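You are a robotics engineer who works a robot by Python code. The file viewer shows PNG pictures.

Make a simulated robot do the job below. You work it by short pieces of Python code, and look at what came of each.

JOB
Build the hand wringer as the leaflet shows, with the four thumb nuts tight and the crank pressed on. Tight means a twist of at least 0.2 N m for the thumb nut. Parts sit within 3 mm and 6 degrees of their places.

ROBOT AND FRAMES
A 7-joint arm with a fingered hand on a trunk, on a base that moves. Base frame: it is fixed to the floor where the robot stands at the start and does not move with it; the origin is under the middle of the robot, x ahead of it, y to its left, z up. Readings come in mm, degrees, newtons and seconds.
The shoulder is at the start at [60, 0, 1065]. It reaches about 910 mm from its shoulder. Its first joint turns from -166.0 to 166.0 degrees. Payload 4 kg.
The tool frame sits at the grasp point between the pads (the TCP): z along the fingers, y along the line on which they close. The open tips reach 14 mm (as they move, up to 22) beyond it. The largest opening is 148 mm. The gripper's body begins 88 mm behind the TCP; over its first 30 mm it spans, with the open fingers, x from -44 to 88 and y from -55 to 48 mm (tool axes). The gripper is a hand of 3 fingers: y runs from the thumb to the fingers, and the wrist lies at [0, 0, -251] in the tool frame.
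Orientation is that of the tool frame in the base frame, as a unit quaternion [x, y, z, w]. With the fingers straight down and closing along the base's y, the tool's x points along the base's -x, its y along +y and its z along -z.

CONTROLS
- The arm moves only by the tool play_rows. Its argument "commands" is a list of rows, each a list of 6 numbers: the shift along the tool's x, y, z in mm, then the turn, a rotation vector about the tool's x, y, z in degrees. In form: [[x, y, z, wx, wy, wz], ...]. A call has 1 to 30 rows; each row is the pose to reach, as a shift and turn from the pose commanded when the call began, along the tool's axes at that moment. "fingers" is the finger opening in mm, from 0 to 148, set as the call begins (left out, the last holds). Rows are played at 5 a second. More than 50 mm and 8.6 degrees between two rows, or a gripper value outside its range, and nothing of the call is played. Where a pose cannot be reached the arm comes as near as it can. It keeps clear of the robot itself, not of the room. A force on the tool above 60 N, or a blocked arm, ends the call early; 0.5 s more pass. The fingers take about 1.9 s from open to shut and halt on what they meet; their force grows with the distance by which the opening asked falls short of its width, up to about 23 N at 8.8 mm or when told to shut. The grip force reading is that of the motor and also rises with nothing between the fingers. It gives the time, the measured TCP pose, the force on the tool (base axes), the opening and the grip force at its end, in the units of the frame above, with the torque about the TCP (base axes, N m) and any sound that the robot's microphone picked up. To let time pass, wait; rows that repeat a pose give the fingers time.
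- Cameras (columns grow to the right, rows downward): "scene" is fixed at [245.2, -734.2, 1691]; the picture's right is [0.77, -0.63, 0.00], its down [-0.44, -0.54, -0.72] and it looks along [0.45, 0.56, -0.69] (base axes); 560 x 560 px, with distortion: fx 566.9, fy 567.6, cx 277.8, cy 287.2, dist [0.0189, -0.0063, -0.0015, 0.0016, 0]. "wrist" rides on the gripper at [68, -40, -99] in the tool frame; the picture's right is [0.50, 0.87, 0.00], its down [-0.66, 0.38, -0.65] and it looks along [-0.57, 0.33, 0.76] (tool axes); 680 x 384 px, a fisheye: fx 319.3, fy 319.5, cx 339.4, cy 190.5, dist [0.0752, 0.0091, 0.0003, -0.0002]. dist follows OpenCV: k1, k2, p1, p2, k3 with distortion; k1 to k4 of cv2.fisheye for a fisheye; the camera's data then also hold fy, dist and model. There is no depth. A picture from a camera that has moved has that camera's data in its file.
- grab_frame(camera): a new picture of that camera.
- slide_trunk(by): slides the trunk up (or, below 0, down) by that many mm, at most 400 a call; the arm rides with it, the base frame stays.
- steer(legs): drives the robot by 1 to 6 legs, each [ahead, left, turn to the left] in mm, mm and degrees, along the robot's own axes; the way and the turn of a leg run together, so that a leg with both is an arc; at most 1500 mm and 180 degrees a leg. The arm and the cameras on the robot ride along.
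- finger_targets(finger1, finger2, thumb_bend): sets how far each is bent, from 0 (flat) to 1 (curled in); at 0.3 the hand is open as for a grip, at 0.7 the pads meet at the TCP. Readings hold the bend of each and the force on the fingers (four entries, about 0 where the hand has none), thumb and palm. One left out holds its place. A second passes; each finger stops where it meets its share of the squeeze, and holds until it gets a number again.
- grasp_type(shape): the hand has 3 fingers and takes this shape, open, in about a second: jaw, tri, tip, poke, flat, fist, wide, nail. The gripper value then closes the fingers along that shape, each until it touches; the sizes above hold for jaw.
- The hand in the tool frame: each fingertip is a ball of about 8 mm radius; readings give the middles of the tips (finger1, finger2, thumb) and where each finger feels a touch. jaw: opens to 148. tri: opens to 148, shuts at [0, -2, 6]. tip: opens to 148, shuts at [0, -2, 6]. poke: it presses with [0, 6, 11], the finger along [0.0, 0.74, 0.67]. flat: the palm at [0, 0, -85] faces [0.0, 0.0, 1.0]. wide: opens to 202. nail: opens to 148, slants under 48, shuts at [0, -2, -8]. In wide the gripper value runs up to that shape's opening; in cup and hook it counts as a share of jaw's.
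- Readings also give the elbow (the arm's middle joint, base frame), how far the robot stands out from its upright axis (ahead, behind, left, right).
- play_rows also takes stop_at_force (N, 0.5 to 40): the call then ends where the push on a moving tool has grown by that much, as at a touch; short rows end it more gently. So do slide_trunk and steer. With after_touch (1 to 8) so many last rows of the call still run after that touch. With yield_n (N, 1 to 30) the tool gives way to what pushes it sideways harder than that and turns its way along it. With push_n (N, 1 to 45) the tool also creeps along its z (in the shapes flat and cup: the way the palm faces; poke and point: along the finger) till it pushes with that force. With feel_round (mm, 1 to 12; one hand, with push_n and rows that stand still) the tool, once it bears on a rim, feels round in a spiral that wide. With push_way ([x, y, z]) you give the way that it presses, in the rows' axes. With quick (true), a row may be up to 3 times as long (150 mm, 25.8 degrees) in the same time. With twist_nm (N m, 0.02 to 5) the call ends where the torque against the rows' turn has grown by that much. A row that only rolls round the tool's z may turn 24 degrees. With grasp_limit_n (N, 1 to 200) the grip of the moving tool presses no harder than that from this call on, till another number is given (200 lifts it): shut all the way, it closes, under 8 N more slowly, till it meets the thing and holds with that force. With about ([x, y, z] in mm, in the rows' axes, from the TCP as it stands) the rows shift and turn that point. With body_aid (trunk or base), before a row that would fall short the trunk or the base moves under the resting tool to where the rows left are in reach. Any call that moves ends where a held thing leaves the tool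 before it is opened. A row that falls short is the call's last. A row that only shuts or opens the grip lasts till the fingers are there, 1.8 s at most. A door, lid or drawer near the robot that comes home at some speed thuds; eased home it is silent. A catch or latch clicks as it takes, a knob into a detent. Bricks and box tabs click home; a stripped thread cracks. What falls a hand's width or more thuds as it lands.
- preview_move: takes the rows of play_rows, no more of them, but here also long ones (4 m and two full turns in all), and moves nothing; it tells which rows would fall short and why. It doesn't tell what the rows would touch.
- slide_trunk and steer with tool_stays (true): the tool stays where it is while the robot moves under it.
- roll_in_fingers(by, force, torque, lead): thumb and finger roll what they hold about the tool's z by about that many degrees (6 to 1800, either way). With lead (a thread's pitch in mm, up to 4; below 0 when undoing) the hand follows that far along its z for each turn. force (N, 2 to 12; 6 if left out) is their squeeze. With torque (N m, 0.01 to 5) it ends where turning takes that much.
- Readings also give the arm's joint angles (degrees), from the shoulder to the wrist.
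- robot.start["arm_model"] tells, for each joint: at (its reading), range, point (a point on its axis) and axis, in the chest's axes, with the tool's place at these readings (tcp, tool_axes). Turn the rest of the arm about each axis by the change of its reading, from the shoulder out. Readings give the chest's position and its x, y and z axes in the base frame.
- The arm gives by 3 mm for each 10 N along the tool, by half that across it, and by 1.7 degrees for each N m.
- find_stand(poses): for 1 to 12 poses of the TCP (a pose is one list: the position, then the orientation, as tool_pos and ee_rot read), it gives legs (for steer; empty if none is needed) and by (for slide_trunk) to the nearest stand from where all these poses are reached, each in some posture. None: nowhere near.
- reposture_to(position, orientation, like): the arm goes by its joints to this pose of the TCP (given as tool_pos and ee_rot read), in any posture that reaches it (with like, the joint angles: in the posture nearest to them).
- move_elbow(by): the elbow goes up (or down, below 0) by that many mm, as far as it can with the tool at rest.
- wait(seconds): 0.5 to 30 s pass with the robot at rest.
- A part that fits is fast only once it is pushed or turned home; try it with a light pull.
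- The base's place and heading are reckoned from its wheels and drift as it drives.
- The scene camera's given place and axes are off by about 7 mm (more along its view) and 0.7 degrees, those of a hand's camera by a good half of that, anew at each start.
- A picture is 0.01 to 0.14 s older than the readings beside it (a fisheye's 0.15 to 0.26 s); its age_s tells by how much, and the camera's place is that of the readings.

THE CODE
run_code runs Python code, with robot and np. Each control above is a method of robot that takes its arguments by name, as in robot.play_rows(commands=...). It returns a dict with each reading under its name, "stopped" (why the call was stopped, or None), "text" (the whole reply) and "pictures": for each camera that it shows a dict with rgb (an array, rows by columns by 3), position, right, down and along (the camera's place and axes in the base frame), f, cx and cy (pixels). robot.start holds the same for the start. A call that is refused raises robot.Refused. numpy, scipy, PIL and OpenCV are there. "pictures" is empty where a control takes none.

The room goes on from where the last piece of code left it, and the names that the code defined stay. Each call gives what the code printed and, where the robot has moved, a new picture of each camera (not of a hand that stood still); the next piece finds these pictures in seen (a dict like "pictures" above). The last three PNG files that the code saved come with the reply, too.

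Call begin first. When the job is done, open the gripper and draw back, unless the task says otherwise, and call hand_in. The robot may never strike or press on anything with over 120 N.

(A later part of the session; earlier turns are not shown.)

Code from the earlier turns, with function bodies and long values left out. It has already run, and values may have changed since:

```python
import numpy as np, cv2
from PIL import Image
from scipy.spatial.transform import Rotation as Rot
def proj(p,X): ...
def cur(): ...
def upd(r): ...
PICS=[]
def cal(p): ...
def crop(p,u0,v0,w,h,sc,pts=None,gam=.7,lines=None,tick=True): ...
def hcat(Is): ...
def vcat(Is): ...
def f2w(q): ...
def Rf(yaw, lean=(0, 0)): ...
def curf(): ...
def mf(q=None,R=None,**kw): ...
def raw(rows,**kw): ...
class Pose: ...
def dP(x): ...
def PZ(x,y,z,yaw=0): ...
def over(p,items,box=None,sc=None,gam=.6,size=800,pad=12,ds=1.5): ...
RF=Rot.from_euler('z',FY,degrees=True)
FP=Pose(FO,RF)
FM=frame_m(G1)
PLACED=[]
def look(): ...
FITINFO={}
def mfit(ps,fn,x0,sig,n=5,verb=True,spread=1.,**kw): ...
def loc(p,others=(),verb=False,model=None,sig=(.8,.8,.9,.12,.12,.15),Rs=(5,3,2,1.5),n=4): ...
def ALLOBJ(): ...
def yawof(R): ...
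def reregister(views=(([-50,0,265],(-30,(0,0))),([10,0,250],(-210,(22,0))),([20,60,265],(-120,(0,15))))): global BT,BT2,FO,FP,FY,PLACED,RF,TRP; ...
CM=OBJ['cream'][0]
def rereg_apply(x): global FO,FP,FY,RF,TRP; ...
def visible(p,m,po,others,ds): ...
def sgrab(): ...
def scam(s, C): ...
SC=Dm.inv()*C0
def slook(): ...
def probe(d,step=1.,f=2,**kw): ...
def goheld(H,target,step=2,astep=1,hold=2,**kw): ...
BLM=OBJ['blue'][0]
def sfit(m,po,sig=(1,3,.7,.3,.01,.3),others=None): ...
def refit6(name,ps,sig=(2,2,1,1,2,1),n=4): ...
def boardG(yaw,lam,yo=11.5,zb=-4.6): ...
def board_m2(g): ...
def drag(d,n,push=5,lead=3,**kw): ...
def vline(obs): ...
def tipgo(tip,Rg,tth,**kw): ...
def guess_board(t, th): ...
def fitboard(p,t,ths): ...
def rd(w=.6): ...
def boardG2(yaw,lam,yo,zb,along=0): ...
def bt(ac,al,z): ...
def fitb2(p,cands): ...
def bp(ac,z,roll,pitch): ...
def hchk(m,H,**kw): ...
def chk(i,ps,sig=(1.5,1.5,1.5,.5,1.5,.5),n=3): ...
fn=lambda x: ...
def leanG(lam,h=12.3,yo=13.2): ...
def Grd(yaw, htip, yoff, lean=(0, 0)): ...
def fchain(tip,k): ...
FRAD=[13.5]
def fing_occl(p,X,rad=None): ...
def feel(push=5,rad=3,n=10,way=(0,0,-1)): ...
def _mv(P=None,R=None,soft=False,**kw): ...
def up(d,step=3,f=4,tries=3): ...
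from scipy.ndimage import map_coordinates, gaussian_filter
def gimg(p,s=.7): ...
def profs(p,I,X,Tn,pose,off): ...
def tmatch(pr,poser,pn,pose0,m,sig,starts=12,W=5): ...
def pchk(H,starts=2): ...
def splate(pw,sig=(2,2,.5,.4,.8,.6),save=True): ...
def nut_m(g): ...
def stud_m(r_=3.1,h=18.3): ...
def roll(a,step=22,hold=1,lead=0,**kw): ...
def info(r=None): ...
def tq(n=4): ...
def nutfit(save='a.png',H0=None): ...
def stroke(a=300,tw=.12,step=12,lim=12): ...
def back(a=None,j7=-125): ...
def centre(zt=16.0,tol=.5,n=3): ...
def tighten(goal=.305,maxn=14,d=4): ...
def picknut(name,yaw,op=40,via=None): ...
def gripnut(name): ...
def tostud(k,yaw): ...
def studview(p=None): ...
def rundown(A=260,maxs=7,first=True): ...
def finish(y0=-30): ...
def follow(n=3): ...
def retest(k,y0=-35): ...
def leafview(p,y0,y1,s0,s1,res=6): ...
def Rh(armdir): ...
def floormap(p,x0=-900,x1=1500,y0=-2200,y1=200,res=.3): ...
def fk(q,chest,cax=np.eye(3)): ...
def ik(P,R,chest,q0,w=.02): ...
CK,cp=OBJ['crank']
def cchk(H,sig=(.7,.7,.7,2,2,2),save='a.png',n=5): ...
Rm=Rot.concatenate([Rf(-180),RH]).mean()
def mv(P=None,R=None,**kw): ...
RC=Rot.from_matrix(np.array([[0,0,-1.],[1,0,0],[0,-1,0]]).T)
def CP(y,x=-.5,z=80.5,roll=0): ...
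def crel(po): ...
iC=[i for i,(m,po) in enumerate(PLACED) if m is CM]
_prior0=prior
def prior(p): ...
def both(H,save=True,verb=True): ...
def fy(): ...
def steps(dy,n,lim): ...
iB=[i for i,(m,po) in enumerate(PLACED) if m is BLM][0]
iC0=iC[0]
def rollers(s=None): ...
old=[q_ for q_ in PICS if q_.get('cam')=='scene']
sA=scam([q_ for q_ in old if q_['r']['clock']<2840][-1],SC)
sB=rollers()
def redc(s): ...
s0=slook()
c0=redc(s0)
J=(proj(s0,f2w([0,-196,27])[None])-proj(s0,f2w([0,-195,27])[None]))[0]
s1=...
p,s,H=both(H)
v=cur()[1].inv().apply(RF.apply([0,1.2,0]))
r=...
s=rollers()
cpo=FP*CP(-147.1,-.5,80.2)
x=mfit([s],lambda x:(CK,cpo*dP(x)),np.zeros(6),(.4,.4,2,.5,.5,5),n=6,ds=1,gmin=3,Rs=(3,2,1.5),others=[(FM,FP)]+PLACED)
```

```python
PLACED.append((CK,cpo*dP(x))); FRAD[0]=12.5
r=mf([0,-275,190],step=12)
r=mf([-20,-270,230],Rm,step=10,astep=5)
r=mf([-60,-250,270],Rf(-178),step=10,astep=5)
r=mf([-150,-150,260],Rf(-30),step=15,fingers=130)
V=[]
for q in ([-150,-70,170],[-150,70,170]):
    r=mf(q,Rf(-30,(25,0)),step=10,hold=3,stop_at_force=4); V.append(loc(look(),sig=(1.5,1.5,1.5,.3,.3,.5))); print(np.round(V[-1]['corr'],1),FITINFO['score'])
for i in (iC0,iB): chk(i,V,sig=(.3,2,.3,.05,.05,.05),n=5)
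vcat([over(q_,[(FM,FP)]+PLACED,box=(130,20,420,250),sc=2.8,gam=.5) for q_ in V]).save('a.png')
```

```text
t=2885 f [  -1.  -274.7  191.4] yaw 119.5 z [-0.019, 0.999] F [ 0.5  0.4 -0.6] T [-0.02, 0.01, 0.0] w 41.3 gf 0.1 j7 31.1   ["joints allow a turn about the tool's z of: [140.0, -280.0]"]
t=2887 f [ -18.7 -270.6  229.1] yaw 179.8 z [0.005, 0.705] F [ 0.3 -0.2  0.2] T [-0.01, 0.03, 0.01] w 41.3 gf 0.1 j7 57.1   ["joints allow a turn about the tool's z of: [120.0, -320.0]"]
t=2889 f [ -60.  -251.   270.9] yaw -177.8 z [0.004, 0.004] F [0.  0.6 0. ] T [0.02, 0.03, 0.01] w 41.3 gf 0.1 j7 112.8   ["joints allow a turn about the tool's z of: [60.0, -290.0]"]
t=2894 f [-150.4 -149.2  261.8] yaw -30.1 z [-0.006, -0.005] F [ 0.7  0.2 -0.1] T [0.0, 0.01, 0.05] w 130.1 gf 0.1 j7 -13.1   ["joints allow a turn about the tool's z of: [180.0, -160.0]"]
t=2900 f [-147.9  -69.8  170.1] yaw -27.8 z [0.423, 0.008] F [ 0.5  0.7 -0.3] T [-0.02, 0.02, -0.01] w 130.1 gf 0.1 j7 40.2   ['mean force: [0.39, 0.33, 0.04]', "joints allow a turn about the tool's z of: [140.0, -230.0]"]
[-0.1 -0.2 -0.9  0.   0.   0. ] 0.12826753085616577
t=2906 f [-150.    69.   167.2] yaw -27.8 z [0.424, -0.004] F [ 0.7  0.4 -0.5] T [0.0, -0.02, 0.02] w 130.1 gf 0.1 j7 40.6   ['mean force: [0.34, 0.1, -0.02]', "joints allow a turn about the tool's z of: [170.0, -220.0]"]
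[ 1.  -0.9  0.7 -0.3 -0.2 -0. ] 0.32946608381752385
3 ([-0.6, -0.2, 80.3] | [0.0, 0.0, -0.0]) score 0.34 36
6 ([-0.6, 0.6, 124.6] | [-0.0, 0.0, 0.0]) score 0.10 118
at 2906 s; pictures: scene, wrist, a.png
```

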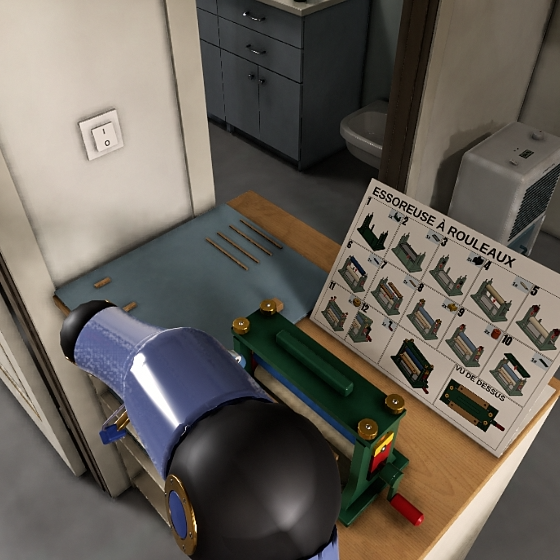

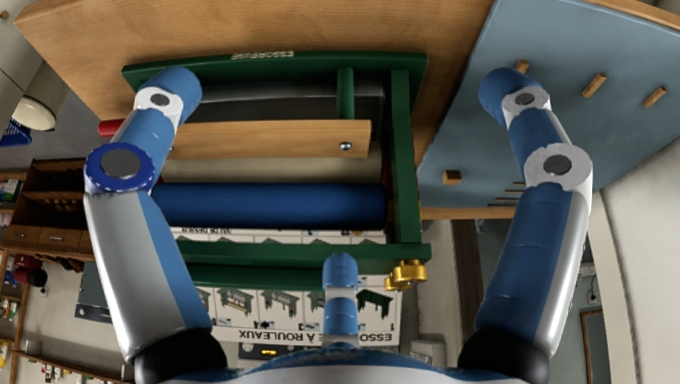

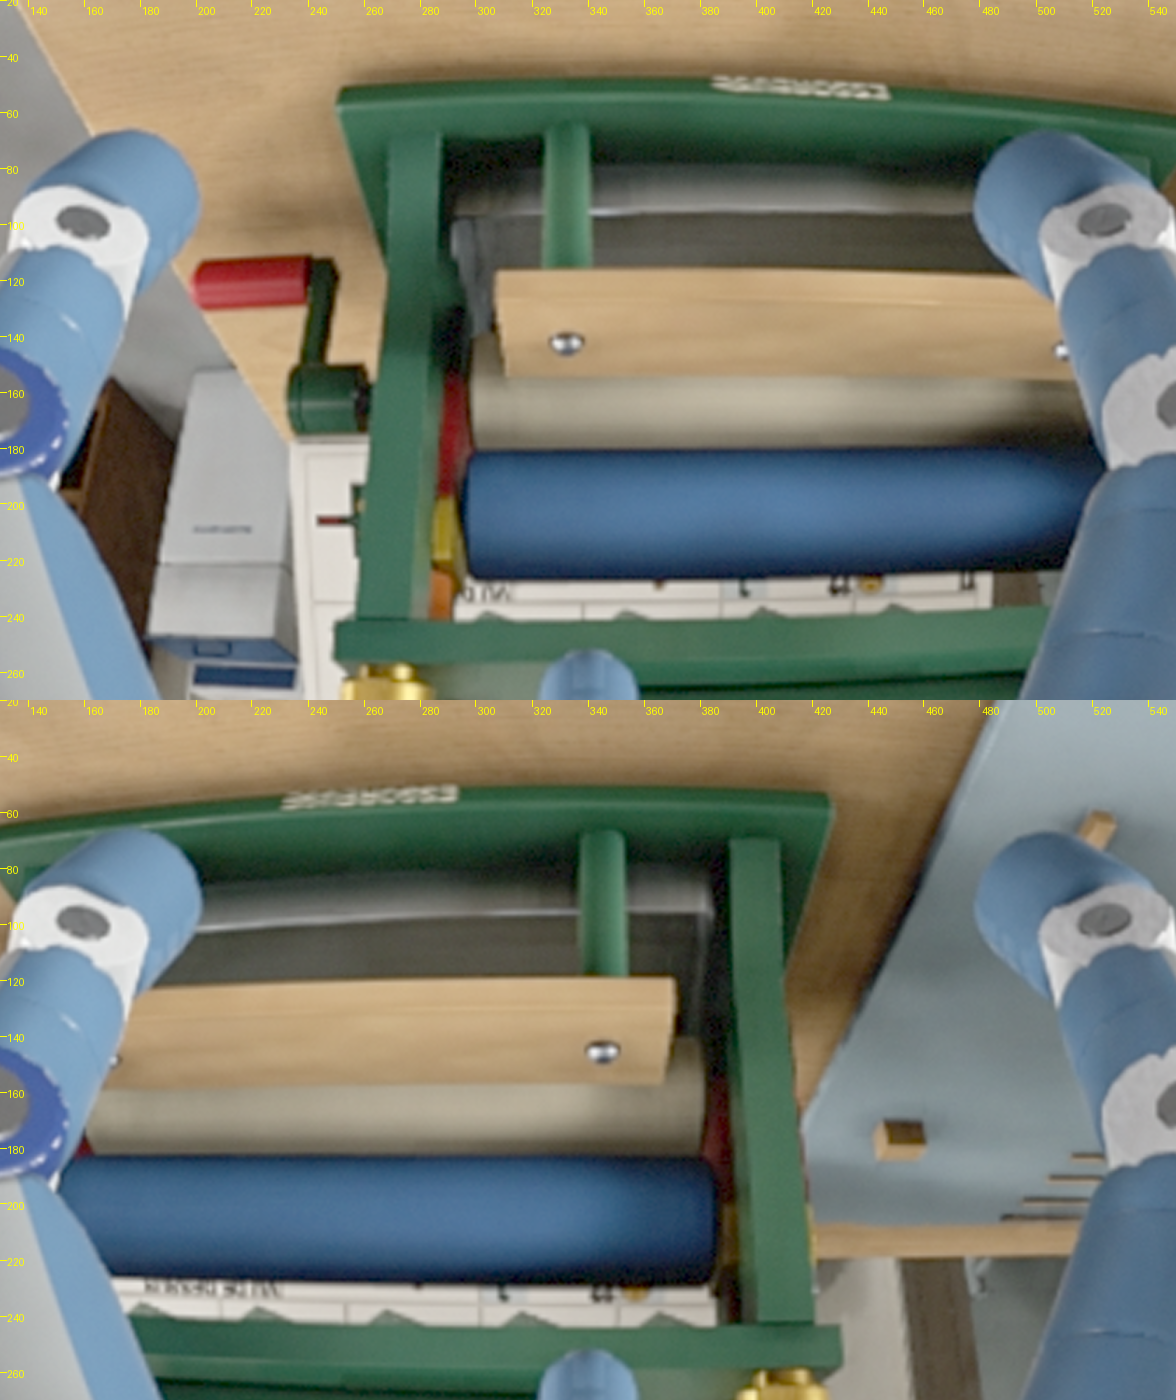

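```python
RCK=RC
def CP(y,x=-.5,z=80.5,roll=0): return Pose([x,y,z],Rot.from_euler('y',roll,degrees=True)*RCK)
W_=[q_ for q_ in PICS if q_.get('cam')=='wrist'][-200:]
RC=Rot.concatenate([q_['R'].inv()*Rot.from_matrix(np.array([q_['right'],q_['down'],q_['along']]).T) for q_ in W_]).mean(); print(np.round(RC.as_matrix().T,3))
prior=_prior0
V=[loc(cal(q_['raw']),sig=(1.5,1.5,1.5,.3,.3,.5)) for q_ in V]; print([np.round(q_['corr'],1).tolist() for q_ in V],FITINFO['score'])
for i in (iC0,iB): chk(i,V,sig=(.3,2,.3,.05,.05,.05),n=5)
vcat([over(q_,[(FM,FP)]+PLACED,box=(130,20,420,250),sc=2.8,gam=.5) for q_ in V]).save('a.png')
print([(i,np.round((FP.inv()*po).P,1).tolist()) for i,(m,po) in enumerate(PLACED)])
```

```text
[[ 0.5  0.9 -0. ]
 [-0.7  0.4 -0.7]
 [-0.6  0.3  0.8]]
[[1.4, -0.6, -1.8, 0.1, 0.4, 0.1], [0.6, 1.1, -1.2, -0.2, -0.0, 0.3]] 0.5450585471078494
3 ([-0.5, 1.8, 80.1] | [0.01, 0.0, -0.01]) score 0.30 115
6 ([-0.3, 1.6, 123.1] | [0.01, -0.0, -0.0]) score 0.70 584
[(0, [-0.0, -0.3, 7.0]), (1, [-0.0, -125.2, 55.0]), (2, [-0.0, 125.2, 55.0]), (3, [-0.5, -0.2, 80.3]), (4, [-0.0, -125.2, 80.0]), (5, [-0.0, 125.2, 80.0]), (6, [-0.5, 0.2, 124.7]), (7, [-58.2, 0.2, 94.7]), (8, [58.0, 0.0, 95.0]), (9, [-0.7, 125.3, 124.7]), (10, [-0.1, -125.4, 124.8]), (11, [-1.0, 125.2, 144.6]), (12, [-0.1, -125.2, 144.6]), (13, [0.2, 0.3, 180.5]), (14, [-28.0, 125.2, 180.7]), (15, [28.0, -125.2, 180.7]), (16, [-28.0, -125.2, 180.7]), (17, [28.0, 125.2, 180.7]), (18, [-0.8, -147.4, 80.0])]
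at 2906 s; pictures: a.png
```

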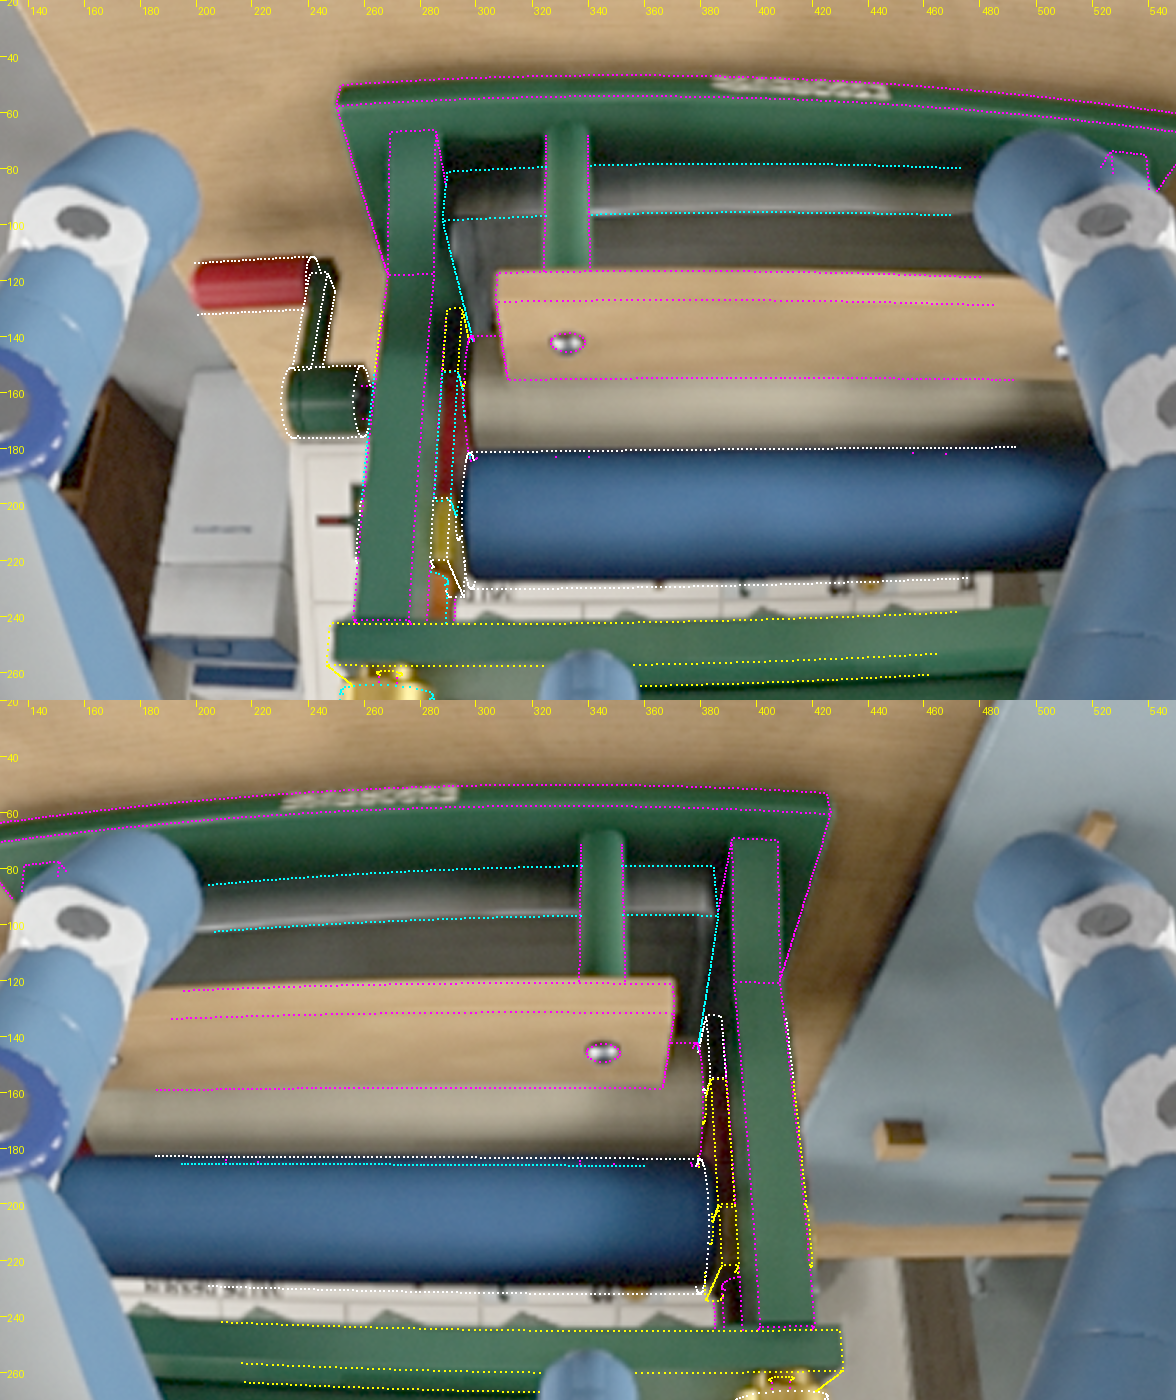

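```python
def yprof(p,X,z,y0,y1):
    ys=np.arange(y0,y1,.2); u=proj(p,FP(np.c_[np.full(len(ys),X),ys,np.full(len(ys),z)]))
    I=np.sqrt(p['rgb'].astype(float)); return ys,np.stack([map_coordinates(I[...,c],[u[:,1],u[:,0]],order=3) for c in range(3)],1)
def edge(p,X,z,y0,y1,w):
    ys,v=yprof(p,X,z,y0,y1); g=np.abs(np.gradient(gaussian_filter(v@np.array(w),2))); return round(float(ys[g.argmax()]),1)
import math
for nm,zc,angs,w in (('cream',80.3,(30,40,50),(0,1,0)),('blue',124.5,(0,15,30,45),(-1,0,1))):
    for a in angs:
        X=-.5-21.9*math.cos(math.radians(a)); z=zc+21.9*math.sin(math.radians(a))
        e0=edge(V[0],X,z,-114,-100,w); e1=edge(V[1],X,z,100,114,w); print(nm,a,e0,e1,'mid %.1f len %.1f'%((e0+e1)/2,e1-e0))
for z in (130,150):
    print('post outer',edge(V[0],-38,z,-138,-128,(1,1,1)),edge(V[1],-38,z,128,138,(1,1,1)),'inner',edge(V[0],-38,z,-122,-113,(0,1,0)),edge(V[1],-38,z,113,122,(0,1,0)))
print('board',edge(V[0],-60,94.7,-102,-88,(1,1,0)),edge(V[1],-60,94.7,88,102,(1,1,0)))
print('tray rim',[(edge(V[0],X,z,-117,-104,(1,1,1)),edge(V[1],X,z,104,117,(1,1,1))) for X,z in ((-51,35),(-51,36),(-45,36))])
ims=[]
for q_,b in ((V[0],(270,70,60,175)),(V[1],(355,70,60,175))): ims+= [over(q_,[(FM,FP)]+PLACED,box=b,sc=6,gam=.45),crop(q_,*b,6,gam=.45)]
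hcat(ims).save('a.png')
```

```text
cream 30 -107.0 108.6 mid 0.8 len 215.6
cream 40 -106.8 108.4 mid 0.8 len 215.2
cream 50 -106.4 107.8 mid 0.7 len 214.2
blue 0 -107.6 111.4 mid 1.9 len 219.0
blue 15 -107.8 110.2 mid 1.2 len 218.0
blue 30 -107.2 110.0 mid 1.4 len 217.2
blue 45 -106.4 110.6 mid 2.1 len 217.0
post outer -137.2 135.0 inner -113.8 113.8
post outer -134.2 135.4 inner -118.2 113.6
board -93.4 93.4
tray rim [(-116.4, 111.2), (-116.4, 111.4), (-111.2, 112.0)]
at 2906 s; pictures: a.png
```

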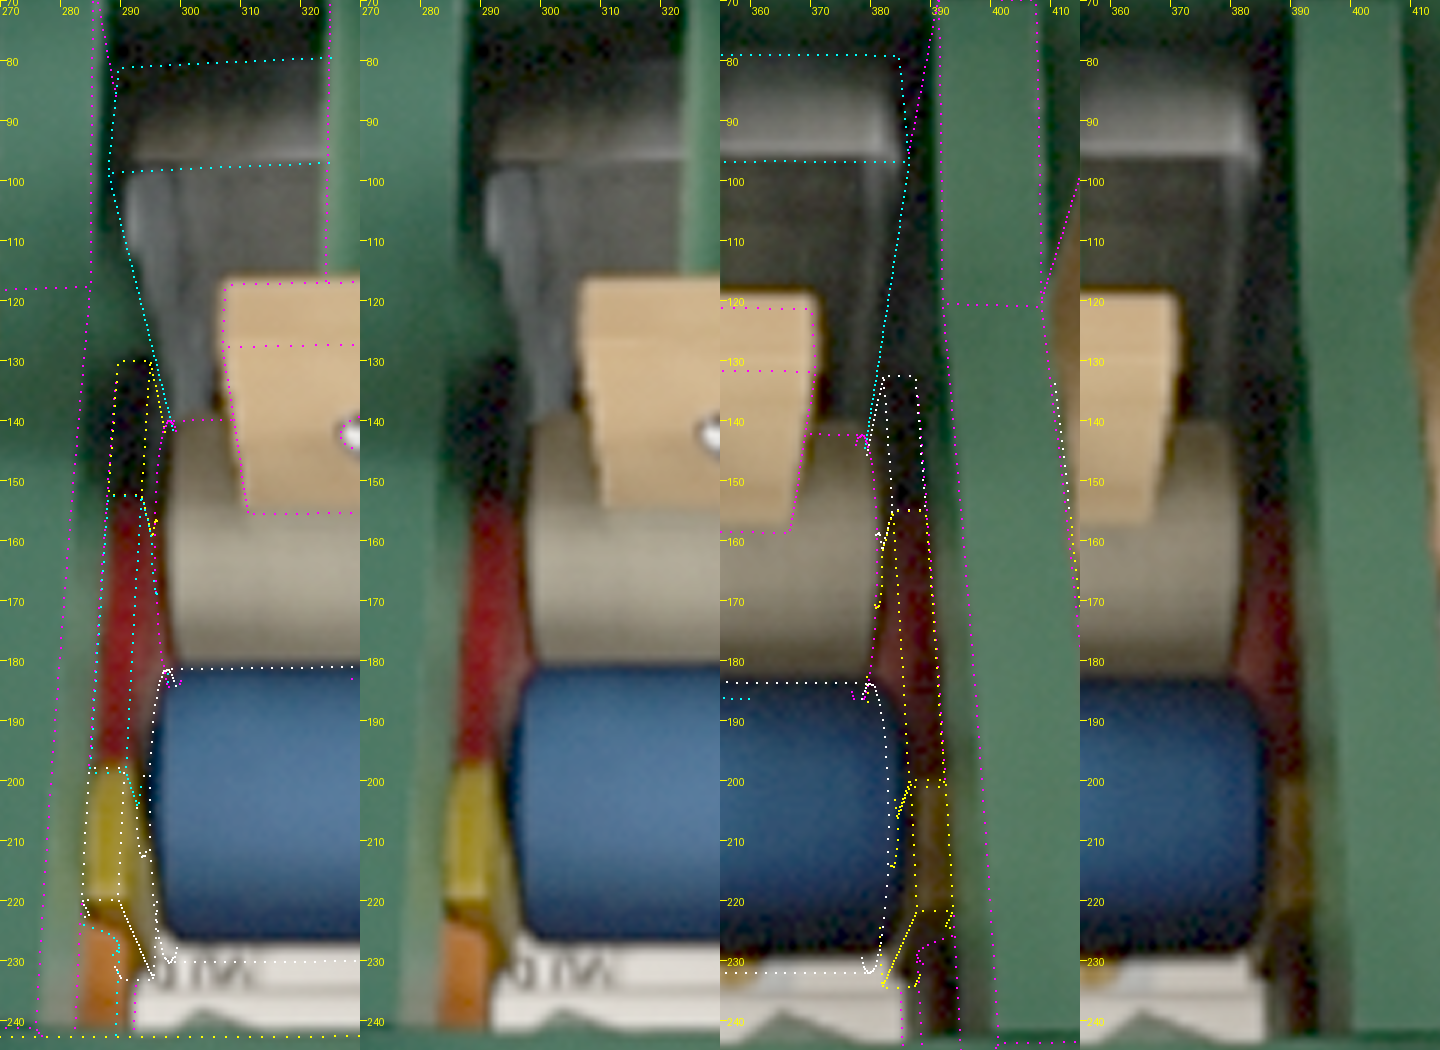

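```python
r=mf([-190,40,290],Rf(-30),step=15)
r=mf([-170,-230,330],step=20)
r=mf([-100,-480,300],Rf(-60),step=20,fingers=148)
r=upd(robot.wait(seconds=3)); info(r)
s,x=sfit(FM,FP,(3,3,1,.3,.3,1),others=PLACED)
for i in (7,8,13,14,15,16,17,18):
    m,po=PLACED[i]; xx=mfit([s],lambda x:(m,po*PZ(0,0,0)*dP(x)),np.zeros(6),(1,1,.3,.2,.2,.3),n=3,Rs=(2.5,2,1.5),ds=1.5,others=[(FM,FP)]+[a for j,a in enumerate(PLACED) if j!=i],verb=False); print(i,FP.inv()*po*dP(xx),'%.2f'%FITINFO['score'])
crop(s,200,280,250,260,4.2,gam=.6).save('a.png')
s_0=robot.start['pictures']['scene']
hcat([Image.fromarray(s_0['rgb']),Image.fromarray(s['rgb'])]).save('b.png')
```

```text
t=2908 f [-191.3   40.8  291.4] yaw -29.6 z [0.0, 0.0] F [-0.7 -0.   0.3] T [0.05, -0.02, 0.01] w 130.1 gf 0.1 j7 16.7   ["joints allow a turn about the tool's z of: [170.0, -210.0]"]
t=2912 f [-170.2 -231.9  330.9] yaw -29.7 z [-0.001, 0.002] F [ 0.2 -1.2 -0.1] T [0.0, -0.01, -0.02] w 130.1 gf 0.0 j7 -31.9   ["joints allow a turn about the tool's z of: [200.0, -140.0]"]
t=2915 f [ -99.5 -478.2  300.1] yaw -60.0 z [-0.001, -0.002] F [-0.3  0.3 -0.9] T [0.0, 0.0, 0.01] w 147.5 gf 0.0 j7 -42.9   ["joints allow a turn about the tool's z of: [210.0, -130.0]"]
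t=2918 [ -99.6 -478.1  300.1] yaw -60 j7 -43 F [0.4, -0.5, 0.1] T [0.03, 0.01, 0.03] w 147.5 [0.0, 0.0, 0.0, 0.1, 0.1, 0.1] ['mean force: [0.05, -0.11, -0.07]']
mfit [-0.45, -0.33, 0.88, -0.09, 0.13, -0.06] sd [0.19, 0.17, 0.45, 0.06, 0.07, 0.03] n 1349 score 0.73
scene ([-0.5, -0.3, 0.9] | [-0.09, 0.13, -0.06])
7 ([-58.9, 0.4, 94.6] | [-0.15, -0.08, -0.07]) 0.80
fit: nothing visible
fit: nothing visible
fit: nothing visible
8 ([58.0, 0.0, 95.0] | [0.0, 0.0, 0.0]) 0.00
13 ([0.6, 1.1, 180.1] | [-0.28, 0.15, -0.18]) 0.77
14 ([-28.9, 125.0, 180.6] | [-0.0, -0.01, 0.0]) 0.84
15 ([27.1, -125.1, 180.7] | [-0.0, -0.02, 0.0]) 0.80
16 ([-28.8, -125.1, 180.7] | [-0.01, -0.02, 0.0]) 0.84
17 ([27.5, 124.7, 180.6] | [0.01, -0.02, -0.0]) 0.78
18 ([-0.9, -147.3, 80.2] | [94.04, 88.64, 4.15]) 0.66
at 2918 s; pictures: scene, wrist, a.png, b.png
```

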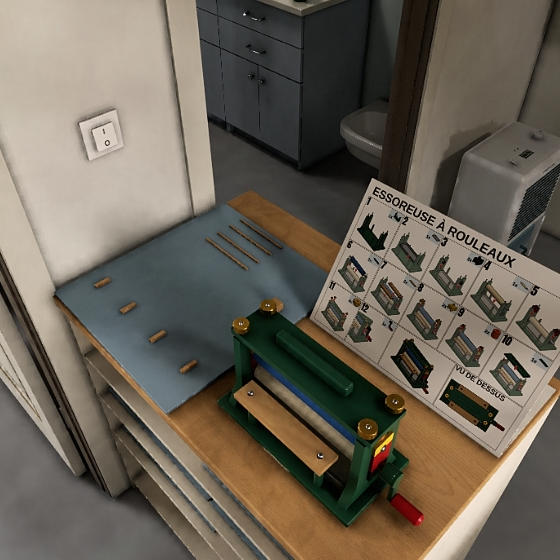

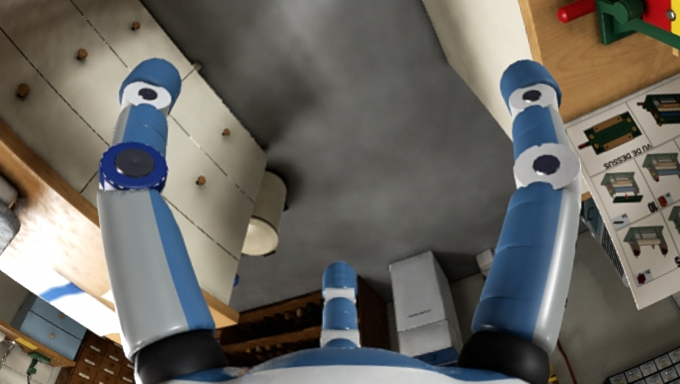

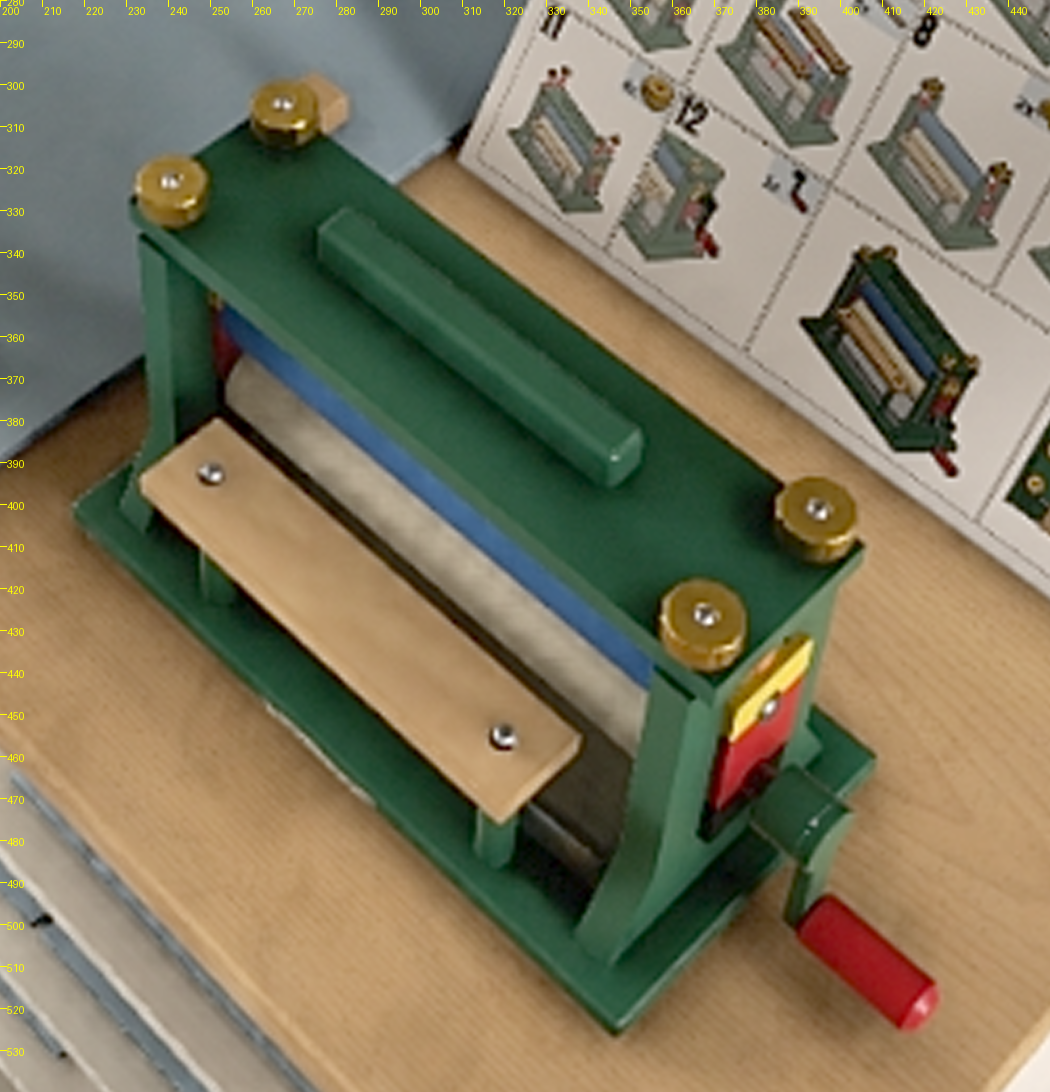

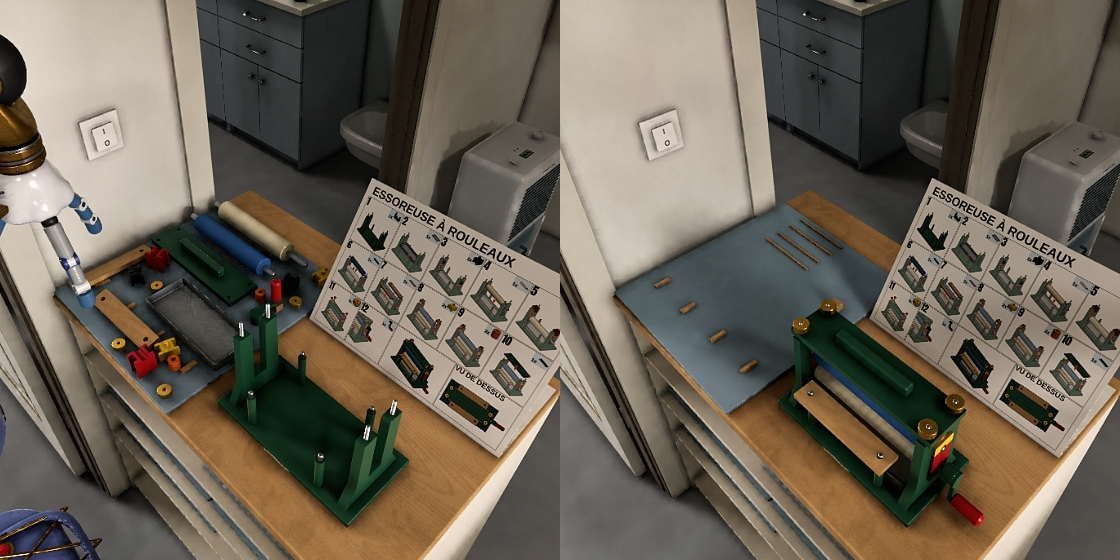

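Request:
hand_in()

```text
Handed in.
```

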